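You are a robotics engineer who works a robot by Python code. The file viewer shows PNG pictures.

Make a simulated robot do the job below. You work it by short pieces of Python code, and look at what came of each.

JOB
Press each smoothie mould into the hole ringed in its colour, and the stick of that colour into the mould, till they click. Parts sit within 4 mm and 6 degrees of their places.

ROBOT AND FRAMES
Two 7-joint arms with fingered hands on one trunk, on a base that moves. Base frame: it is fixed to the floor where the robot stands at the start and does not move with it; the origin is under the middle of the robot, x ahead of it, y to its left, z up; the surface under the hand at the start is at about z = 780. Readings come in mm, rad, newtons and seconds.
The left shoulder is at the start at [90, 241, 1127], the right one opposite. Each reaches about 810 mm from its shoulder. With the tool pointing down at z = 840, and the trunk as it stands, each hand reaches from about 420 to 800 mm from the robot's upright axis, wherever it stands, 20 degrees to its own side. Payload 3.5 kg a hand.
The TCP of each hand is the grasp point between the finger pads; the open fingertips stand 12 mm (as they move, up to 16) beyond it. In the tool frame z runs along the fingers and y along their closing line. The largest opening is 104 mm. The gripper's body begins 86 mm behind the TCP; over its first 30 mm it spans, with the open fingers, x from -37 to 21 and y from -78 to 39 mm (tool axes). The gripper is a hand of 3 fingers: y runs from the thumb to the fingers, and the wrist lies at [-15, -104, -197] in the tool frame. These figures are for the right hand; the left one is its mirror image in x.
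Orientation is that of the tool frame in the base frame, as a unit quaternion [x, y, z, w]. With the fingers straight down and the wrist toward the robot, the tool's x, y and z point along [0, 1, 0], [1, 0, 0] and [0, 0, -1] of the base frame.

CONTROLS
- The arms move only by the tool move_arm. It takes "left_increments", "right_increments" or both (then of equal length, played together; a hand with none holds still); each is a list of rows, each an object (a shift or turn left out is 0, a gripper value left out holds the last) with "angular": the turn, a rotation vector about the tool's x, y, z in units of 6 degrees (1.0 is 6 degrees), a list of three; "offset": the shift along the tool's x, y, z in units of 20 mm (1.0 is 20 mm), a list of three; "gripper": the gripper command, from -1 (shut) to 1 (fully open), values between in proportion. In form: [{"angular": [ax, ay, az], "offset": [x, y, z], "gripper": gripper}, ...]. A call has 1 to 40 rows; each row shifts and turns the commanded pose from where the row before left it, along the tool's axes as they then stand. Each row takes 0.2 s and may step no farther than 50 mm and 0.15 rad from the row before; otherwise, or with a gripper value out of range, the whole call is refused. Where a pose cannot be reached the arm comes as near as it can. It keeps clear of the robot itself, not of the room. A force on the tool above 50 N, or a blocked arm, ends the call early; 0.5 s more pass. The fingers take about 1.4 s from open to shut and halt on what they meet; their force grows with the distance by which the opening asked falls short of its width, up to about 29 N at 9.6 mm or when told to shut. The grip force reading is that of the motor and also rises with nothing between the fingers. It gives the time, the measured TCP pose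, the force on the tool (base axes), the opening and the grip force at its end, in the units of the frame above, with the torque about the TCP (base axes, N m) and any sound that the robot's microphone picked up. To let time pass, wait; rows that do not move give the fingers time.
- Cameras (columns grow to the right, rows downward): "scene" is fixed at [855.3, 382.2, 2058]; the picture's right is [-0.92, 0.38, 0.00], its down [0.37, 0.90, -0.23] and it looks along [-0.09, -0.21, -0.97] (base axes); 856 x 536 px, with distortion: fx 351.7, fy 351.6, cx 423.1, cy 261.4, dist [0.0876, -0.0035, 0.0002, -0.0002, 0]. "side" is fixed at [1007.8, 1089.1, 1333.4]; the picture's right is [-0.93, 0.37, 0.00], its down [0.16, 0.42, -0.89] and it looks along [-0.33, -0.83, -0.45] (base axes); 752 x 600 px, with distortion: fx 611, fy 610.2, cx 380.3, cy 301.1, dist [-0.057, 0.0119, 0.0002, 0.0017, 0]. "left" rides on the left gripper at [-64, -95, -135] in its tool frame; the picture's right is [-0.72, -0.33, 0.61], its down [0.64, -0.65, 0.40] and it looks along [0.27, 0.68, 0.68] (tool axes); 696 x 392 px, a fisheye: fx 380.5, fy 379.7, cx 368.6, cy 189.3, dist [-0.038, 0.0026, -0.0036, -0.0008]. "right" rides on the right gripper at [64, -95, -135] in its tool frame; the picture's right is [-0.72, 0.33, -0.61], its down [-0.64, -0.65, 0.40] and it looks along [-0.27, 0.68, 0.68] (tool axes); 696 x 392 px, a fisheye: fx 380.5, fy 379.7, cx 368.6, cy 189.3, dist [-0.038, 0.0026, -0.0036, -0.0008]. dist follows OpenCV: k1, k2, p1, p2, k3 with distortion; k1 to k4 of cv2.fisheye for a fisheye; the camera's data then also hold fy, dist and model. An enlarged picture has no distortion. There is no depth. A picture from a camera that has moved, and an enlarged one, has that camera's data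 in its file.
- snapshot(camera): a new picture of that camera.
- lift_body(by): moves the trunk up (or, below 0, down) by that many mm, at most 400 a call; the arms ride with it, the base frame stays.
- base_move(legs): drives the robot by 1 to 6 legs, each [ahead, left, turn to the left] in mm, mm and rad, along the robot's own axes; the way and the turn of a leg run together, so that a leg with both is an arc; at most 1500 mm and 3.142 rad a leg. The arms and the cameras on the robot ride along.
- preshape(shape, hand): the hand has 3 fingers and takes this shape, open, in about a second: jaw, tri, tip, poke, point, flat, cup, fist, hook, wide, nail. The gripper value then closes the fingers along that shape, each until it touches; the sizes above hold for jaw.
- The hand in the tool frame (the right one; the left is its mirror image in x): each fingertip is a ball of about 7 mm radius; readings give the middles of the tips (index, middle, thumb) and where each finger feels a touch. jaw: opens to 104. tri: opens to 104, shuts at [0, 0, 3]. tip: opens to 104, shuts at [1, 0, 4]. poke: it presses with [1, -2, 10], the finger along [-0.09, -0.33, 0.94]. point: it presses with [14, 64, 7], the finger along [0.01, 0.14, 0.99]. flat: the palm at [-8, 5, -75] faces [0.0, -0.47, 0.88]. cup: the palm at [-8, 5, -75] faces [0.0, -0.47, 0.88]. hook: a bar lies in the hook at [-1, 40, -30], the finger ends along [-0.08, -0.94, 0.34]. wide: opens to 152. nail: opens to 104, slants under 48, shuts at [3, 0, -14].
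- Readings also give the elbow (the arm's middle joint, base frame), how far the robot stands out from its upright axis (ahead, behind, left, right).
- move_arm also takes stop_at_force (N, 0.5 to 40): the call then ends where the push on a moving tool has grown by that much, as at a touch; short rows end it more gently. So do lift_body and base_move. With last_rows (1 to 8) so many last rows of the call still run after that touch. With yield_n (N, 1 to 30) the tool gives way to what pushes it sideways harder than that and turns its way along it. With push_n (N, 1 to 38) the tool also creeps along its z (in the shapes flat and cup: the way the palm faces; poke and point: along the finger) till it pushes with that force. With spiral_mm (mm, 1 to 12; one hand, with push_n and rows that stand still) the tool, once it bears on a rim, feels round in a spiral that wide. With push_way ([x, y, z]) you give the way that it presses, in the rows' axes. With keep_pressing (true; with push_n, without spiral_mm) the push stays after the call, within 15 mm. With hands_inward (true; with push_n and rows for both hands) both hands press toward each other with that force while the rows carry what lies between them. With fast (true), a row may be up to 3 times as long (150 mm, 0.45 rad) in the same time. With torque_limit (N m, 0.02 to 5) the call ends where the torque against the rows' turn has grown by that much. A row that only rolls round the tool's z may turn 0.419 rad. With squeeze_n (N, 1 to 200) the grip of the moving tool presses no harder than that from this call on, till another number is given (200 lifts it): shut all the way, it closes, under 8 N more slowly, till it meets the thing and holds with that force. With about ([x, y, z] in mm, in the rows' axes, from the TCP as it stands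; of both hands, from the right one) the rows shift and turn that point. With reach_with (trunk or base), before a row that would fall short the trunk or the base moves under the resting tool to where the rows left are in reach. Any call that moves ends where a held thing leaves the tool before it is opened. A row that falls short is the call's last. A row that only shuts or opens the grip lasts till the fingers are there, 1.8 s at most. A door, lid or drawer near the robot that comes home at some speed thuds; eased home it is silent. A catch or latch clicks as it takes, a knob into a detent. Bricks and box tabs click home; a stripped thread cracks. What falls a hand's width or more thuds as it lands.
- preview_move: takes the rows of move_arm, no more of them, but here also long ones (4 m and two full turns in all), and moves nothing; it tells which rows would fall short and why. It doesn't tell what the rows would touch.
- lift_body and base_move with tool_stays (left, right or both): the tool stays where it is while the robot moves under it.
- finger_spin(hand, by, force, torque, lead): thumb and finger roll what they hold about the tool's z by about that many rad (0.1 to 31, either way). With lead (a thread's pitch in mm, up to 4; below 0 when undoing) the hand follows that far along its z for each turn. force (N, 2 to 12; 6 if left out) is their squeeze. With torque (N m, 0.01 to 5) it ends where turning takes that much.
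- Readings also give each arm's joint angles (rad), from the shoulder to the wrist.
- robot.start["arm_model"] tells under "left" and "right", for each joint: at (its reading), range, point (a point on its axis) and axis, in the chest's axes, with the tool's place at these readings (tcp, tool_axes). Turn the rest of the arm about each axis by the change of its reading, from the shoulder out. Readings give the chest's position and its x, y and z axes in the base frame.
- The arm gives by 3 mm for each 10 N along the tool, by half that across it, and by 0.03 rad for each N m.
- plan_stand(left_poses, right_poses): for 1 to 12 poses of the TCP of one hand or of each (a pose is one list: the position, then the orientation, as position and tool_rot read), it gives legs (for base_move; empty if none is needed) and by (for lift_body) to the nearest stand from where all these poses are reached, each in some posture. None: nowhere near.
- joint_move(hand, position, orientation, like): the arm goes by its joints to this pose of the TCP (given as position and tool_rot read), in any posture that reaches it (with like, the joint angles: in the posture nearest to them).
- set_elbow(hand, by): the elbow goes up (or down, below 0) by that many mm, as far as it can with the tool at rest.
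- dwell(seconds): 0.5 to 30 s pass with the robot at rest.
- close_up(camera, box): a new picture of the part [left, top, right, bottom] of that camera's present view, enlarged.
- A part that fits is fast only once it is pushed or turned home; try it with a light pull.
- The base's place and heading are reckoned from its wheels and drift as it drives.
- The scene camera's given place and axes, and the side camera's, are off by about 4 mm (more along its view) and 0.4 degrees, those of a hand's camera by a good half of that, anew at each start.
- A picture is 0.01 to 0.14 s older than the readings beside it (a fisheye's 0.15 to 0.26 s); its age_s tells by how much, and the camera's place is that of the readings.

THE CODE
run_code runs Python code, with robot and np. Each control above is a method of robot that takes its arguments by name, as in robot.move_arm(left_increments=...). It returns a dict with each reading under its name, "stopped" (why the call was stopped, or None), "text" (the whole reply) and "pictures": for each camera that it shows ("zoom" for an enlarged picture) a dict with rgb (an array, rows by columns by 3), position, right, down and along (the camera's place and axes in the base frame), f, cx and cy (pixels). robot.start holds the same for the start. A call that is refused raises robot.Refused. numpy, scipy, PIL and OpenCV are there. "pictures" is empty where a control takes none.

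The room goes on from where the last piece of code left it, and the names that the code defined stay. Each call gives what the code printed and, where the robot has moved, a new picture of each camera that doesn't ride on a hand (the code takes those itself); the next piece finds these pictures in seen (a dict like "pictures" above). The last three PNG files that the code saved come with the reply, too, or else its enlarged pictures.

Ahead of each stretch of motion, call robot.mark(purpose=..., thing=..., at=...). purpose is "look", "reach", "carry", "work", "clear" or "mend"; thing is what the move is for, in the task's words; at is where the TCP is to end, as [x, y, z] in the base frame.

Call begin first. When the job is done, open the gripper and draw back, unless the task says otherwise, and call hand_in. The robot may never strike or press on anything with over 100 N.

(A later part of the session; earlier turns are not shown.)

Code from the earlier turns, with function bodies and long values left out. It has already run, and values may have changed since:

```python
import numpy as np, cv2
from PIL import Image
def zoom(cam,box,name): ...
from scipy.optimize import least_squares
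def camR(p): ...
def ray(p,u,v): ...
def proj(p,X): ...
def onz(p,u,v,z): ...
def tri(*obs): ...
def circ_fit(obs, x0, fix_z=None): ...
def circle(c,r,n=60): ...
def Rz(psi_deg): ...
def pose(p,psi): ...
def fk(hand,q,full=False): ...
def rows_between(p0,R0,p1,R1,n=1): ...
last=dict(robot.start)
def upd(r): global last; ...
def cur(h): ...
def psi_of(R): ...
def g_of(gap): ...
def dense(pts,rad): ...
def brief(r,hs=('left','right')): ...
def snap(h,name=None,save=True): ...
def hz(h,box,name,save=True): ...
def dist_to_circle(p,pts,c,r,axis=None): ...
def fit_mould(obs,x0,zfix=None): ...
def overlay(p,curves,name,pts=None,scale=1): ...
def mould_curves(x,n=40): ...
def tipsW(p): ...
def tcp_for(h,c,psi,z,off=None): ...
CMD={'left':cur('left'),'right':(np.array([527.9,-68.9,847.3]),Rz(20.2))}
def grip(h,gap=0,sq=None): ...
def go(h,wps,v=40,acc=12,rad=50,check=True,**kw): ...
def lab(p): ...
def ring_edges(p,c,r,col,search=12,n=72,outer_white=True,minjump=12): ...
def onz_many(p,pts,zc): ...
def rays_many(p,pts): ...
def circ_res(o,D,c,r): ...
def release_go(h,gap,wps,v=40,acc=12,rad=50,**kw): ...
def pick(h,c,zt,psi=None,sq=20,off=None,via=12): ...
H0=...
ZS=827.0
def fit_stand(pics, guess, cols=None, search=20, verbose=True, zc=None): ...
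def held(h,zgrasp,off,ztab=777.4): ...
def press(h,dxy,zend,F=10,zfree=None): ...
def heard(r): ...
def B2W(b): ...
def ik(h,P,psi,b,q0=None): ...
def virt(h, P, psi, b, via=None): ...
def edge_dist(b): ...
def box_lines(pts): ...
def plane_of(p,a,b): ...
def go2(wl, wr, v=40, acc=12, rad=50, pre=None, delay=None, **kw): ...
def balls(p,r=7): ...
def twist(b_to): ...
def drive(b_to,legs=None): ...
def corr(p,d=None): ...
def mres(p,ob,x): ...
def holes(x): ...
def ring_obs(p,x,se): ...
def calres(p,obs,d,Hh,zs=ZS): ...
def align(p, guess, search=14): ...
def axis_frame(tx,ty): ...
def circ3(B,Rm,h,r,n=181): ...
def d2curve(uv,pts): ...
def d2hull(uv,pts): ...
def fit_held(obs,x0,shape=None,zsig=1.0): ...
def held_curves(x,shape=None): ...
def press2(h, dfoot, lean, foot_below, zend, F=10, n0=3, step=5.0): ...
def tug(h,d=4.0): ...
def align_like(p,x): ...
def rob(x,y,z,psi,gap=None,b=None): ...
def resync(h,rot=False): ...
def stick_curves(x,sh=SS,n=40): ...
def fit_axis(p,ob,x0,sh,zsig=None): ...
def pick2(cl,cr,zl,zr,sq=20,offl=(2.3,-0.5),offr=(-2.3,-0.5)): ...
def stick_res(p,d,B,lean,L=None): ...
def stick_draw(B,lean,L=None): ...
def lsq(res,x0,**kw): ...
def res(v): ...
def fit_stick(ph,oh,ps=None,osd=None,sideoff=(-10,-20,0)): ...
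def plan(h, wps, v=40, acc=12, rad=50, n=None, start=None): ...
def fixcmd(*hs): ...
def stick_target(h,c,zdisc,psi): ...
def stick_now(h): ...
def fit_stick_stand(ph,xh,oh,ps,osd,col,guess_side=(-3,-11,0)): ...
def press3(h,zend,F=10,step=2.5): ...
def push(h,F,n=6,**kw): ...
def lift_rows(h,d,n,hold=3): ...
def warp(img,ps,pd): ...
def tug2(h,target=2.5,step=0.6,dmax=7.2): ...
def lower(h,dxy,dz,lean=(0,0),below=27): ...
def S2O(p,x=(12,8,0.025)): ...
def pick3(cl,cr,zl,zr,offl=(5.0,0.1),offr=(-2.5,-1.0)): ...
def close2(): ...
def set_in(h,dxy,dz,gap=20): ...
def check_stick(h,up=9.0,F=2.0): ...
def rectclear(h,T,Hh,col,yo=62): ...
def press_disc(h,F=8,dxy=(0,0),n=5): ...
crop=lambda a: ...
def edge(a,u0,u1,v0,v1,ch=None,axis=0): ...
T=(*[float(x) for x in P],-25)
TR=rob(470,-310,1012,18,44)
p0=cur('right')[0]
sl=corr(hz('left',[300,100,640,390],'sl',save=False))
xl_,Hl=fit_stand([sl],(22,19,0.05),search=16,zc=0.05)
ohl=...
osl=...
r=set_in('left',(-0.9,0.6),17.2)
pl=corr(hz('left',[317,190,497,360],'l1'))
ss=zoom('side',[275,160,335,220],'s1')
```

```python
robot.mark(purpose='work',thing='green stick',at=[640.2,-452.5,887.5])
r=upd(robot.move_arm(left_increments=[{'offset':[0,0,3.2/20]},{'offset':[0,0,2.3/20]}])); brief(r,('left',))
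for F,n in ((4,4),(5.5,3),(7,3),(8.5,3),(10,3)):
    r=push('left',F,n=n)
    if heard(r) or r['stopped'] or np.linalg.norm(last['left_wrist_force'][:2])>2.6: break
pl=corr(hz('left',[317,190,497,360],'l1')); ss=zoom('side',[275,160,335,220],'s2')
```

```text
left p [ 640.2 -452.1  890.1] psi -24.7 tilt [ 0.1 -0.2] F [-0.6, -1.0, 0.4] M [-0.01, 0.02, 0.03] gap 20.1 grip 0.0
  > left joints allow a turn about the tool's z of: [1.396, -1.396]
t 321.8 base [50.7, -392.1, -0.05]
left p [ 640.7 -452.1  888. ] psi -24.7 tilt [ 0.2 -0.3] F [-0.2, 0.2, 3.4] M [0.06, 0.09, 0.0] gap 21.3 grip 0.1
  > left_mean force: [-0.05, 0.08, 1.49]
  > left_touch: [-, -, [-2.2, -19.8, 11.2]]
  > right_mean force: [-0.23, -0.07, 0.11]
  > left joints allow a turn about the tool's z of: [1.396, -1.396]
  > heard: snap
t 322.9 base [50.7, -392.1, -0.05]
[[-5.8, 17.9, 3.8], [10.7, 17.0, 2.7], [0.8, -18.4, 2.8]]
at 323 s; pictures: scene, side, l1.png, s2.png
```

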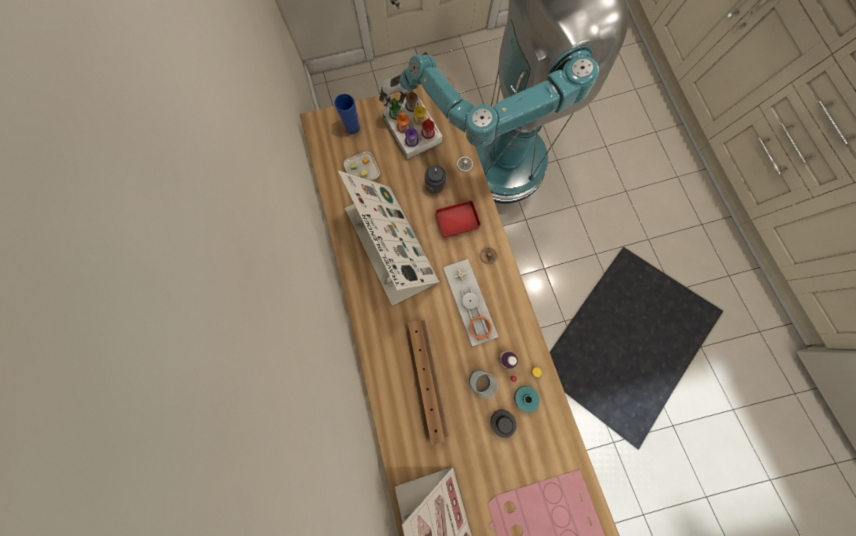

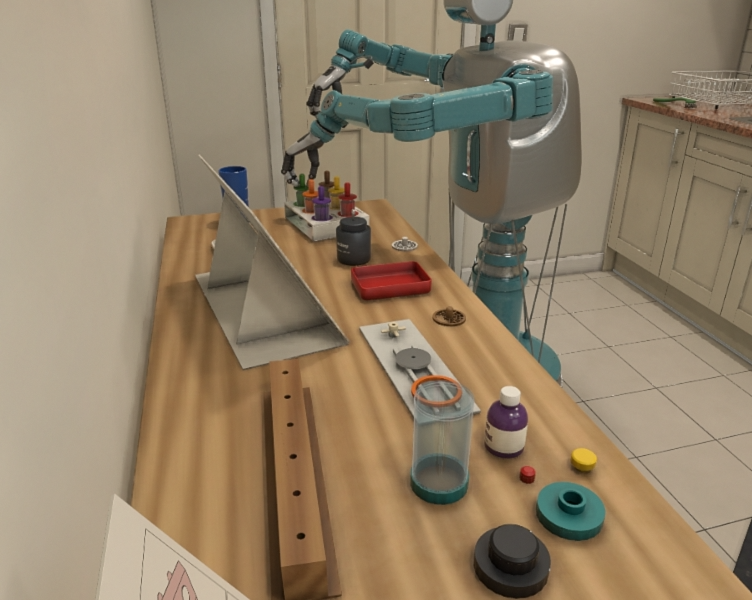

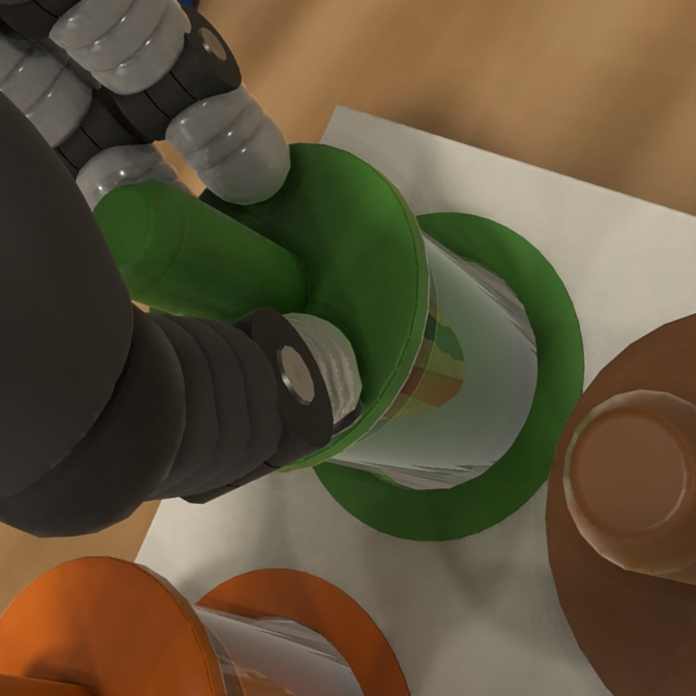

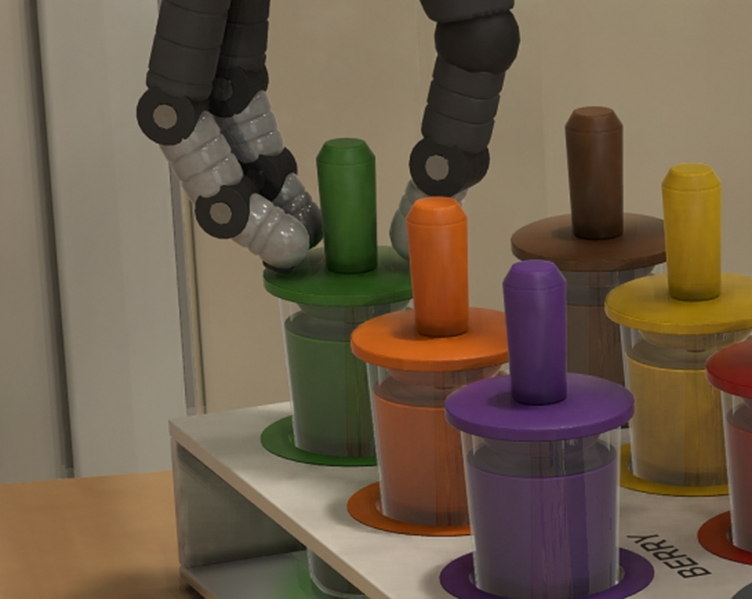

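```python
p0=cur('left')[0]; TL=rob(470,250,1020,-18,60); print(TL)
robot.mark(purpose='clear',thing='green stick',at=list(TL[:3]))
CMD['left']=(p0-np.array([0,0,1.5]),CMD['left'][1])
r=go('left',[(p0[0],p0[1],p0[2]+4,-25,25),(p0[0],p0[1],p0[2]+20,-25,42),(p0[0],p0[1],950,-25,50),(p0[0]-25,p0[1]+55,1005,-24,60),TL],v=40,acc=7,rad=3); fixcmd('left'); print(heard(r))
ss=zoom('side',[275,160,365,245],'s1'); sc2=zoom('scene',[375,85,455,160],'s2'); sl=corr(hz('left',[480,20,690,250],'sl'))
```

```text
(np.float64(532.6074147033038), np.float64(-165.90264445847725), np.float64(1020.0), np.float64(-20.864788975654115), 60)
left p [ 531.8 -166.6 1017.5] psi -20.8 tilt [ 0.  -0.4] F [0.4, 0.6, 0.7] M [0.03, -0.02, 0.02] gap 58.0 grip 0.0
  > left joints allow a turn about the tool's z of: [3.491, -2.618]
t 326.4 base [50.7, -392.1, -0.05]
[]
at 326 s; pictures: scene, side, s1.png, s2.png, sl.png
```

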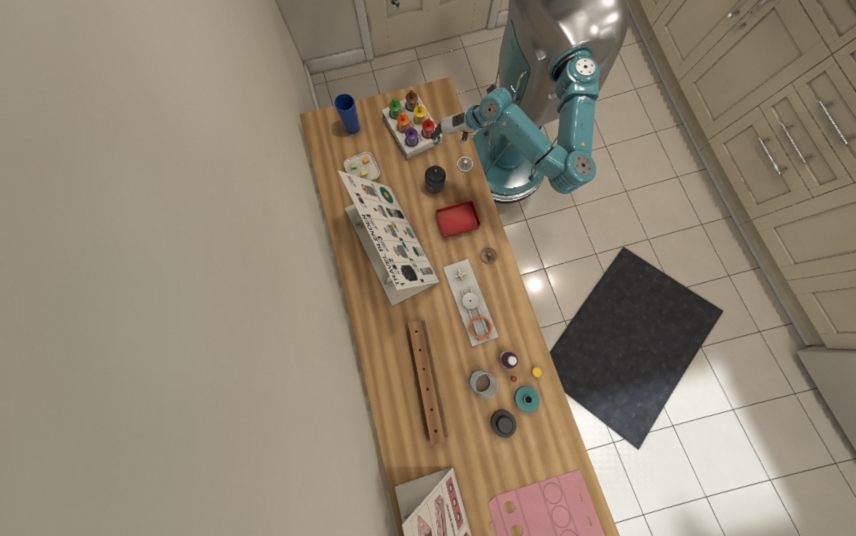

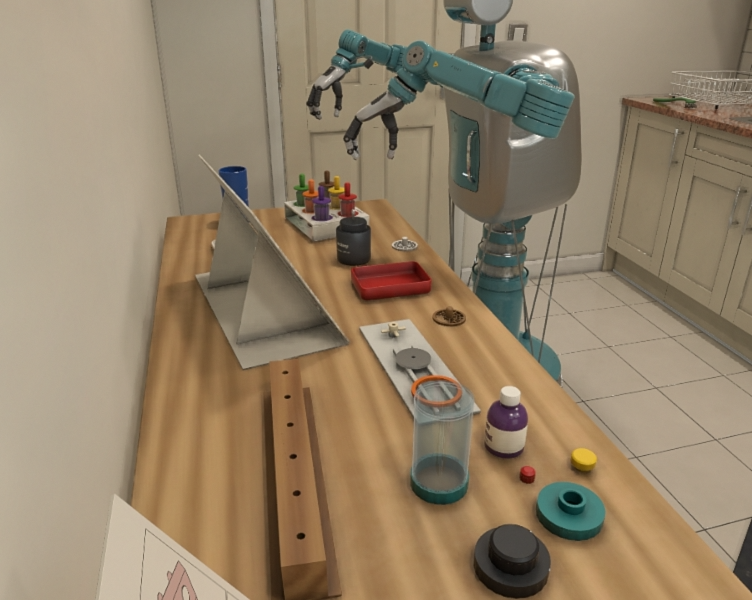

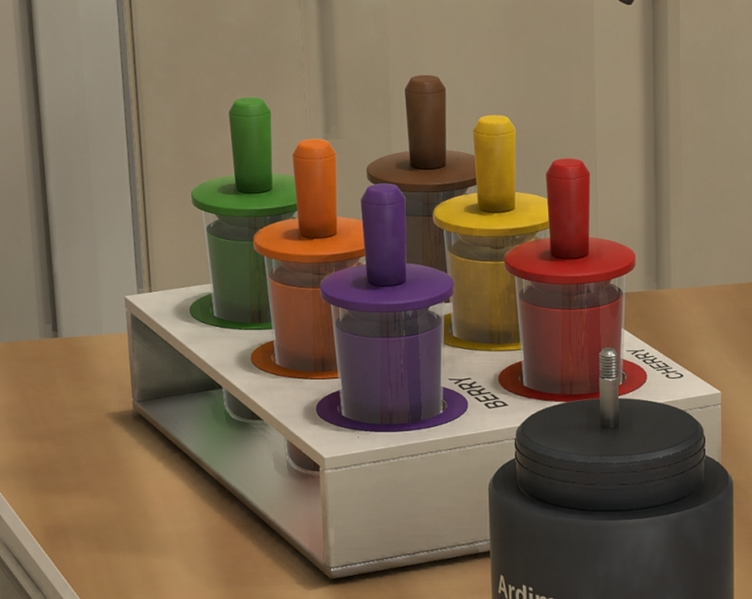

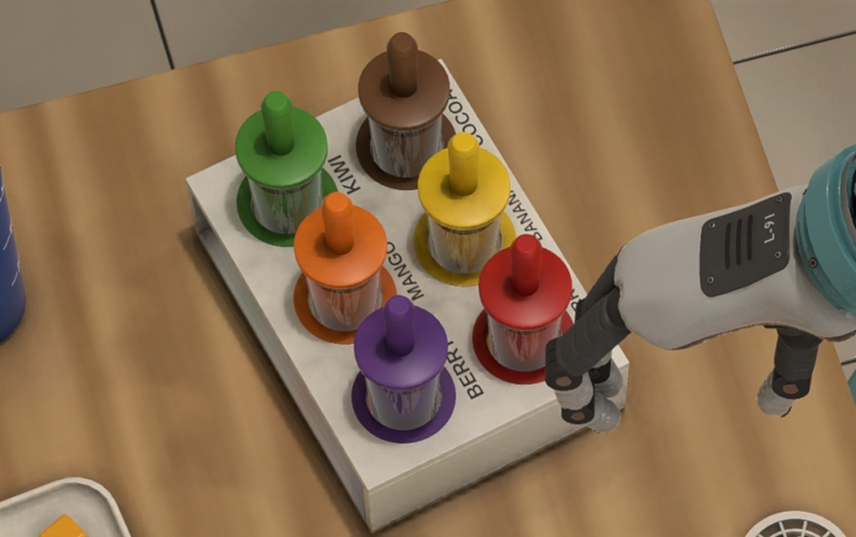

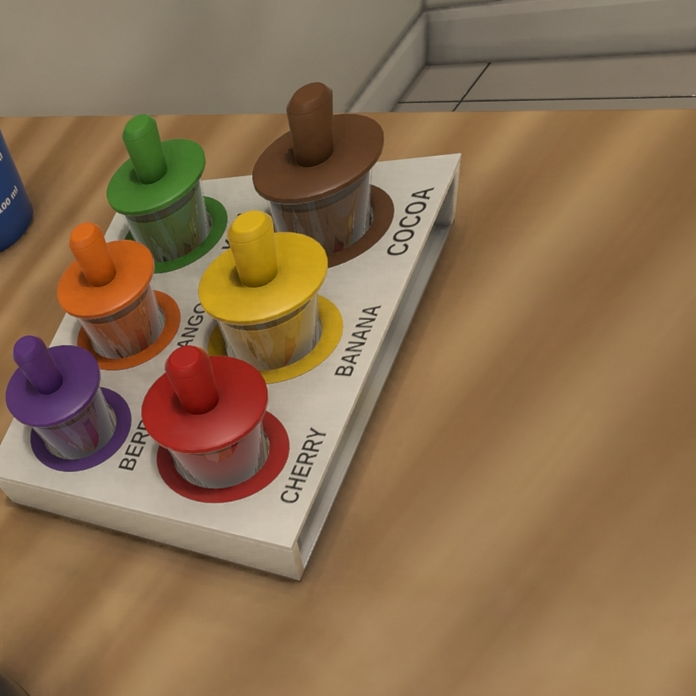

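```python
qs,xa=align(ss,(-3.5,-12.4,-0.008)); 
xl_,Hl=fit_stand([sl],(22,19,0.05),search=16,zc=0.05); ql=align_like(sl,xl_)
qc,xc=align(sc2,(0,-5,0),search=20)
tops={'green':((250,102),(141,123),(276,99)),'orange':((314,143),(85,232),(337,201)),'purple':((383,188),(28,345),(398,304)),'brown':((425,79),(310,93),(402,41)),'yellow':((494,119),(251,220),(464,141)),'red':((568,163),(187,357),(526,243))}
for c,(a,b_,c_) in tops.items():
    res=lambda P:np.r_[proj(qs,P)[0]-a,proj(ql,P)[0]-b_,proj(qc,P)[0]-c_]
    s=least_squares(lambda y:res(np.array([*H0[c],ZS+81.4])+y-100),np.full(3,100.),diff_step=1e-3); print(c,'handle top off nominal',(s.x-100).round(1),'res',np.abs(s.fun).max().round(1))
cur_=[circle((*H0[c],ZS+46.1),23.9) for c in H0]+[circle((*H0[c],ZS+81.4),4.8,12) for c in H0]
overlay(qs,cur_,'o1'); overlay(ql,cur_,'o2')
s0=robot.start['pictures']['scene']['rgb']; s1_=robot.snapshot(camera='scene')['pictures']['scene']['rgb']
Image.fromarray(cv2.resize(np.hstack([s0[60:536,290:620],s1_[60:536,290:620]]),None,fx=2,fy=2,interpolation=cv2.INTER_CUBIC)).save('cmp.png')
```

```text
stand fit [21.81, 19.345, 0.049, 822.713] {'brown': 25, 'yellow': 30, 'red': 47, 'orange': 40, 'purple': 49, 'green': 30} med res 0.1
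green handle top off nominal [-1.1 -1.5 -0.9] res 1.0
orange handle top off nominal [-0.9 -0.6 -0.3] res 1.2
purple handle top off nominal [-0.7 -0.9 -0.3] res 1.2
brown handle top off nominal [-0.8 -0.6 -0.3] res 0.5
yellow handle top off nominal [-0.9 -1.1 -0.3] res 1.5
red handle top off nominal [-0.8 -0.9 -0.5] res 1.0
at 326 s; pictures: o1.png, o2.png, cmp.png
```

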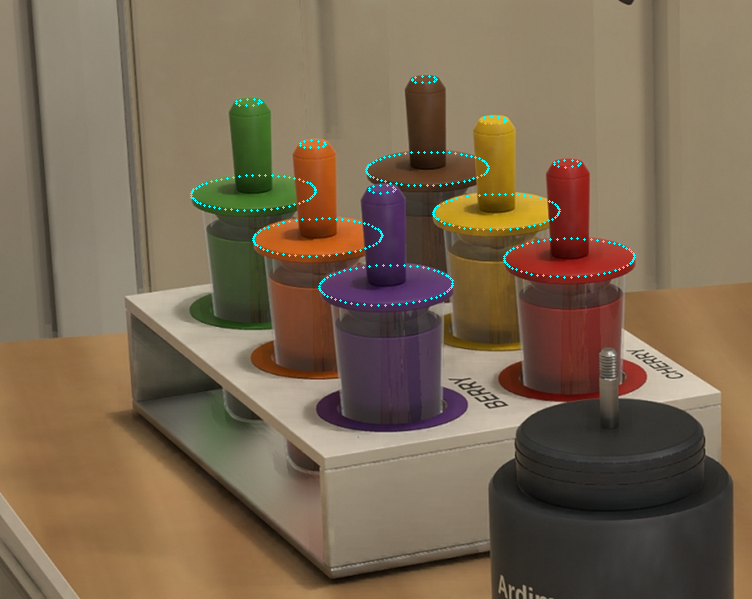

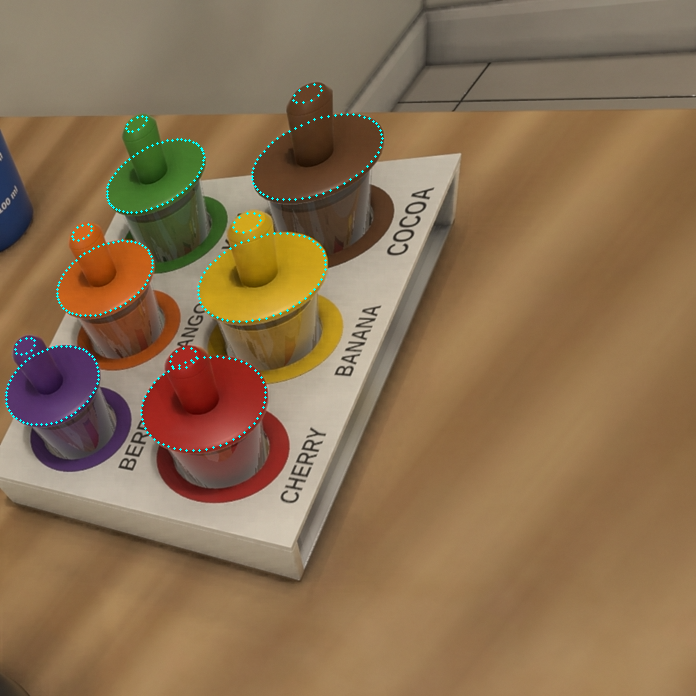

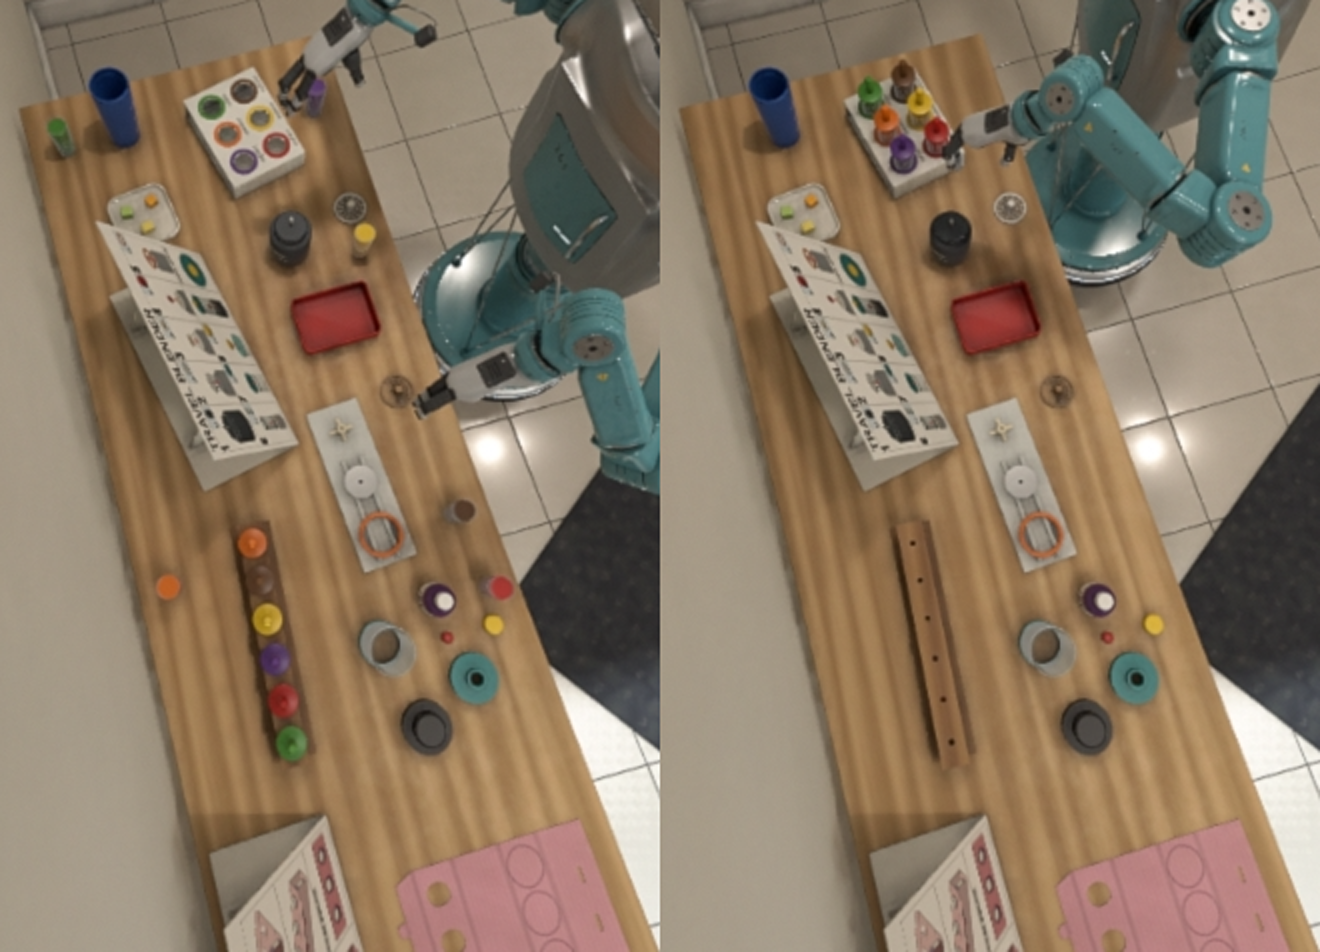

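Request:
hand_in()

```text
Handed in.
```

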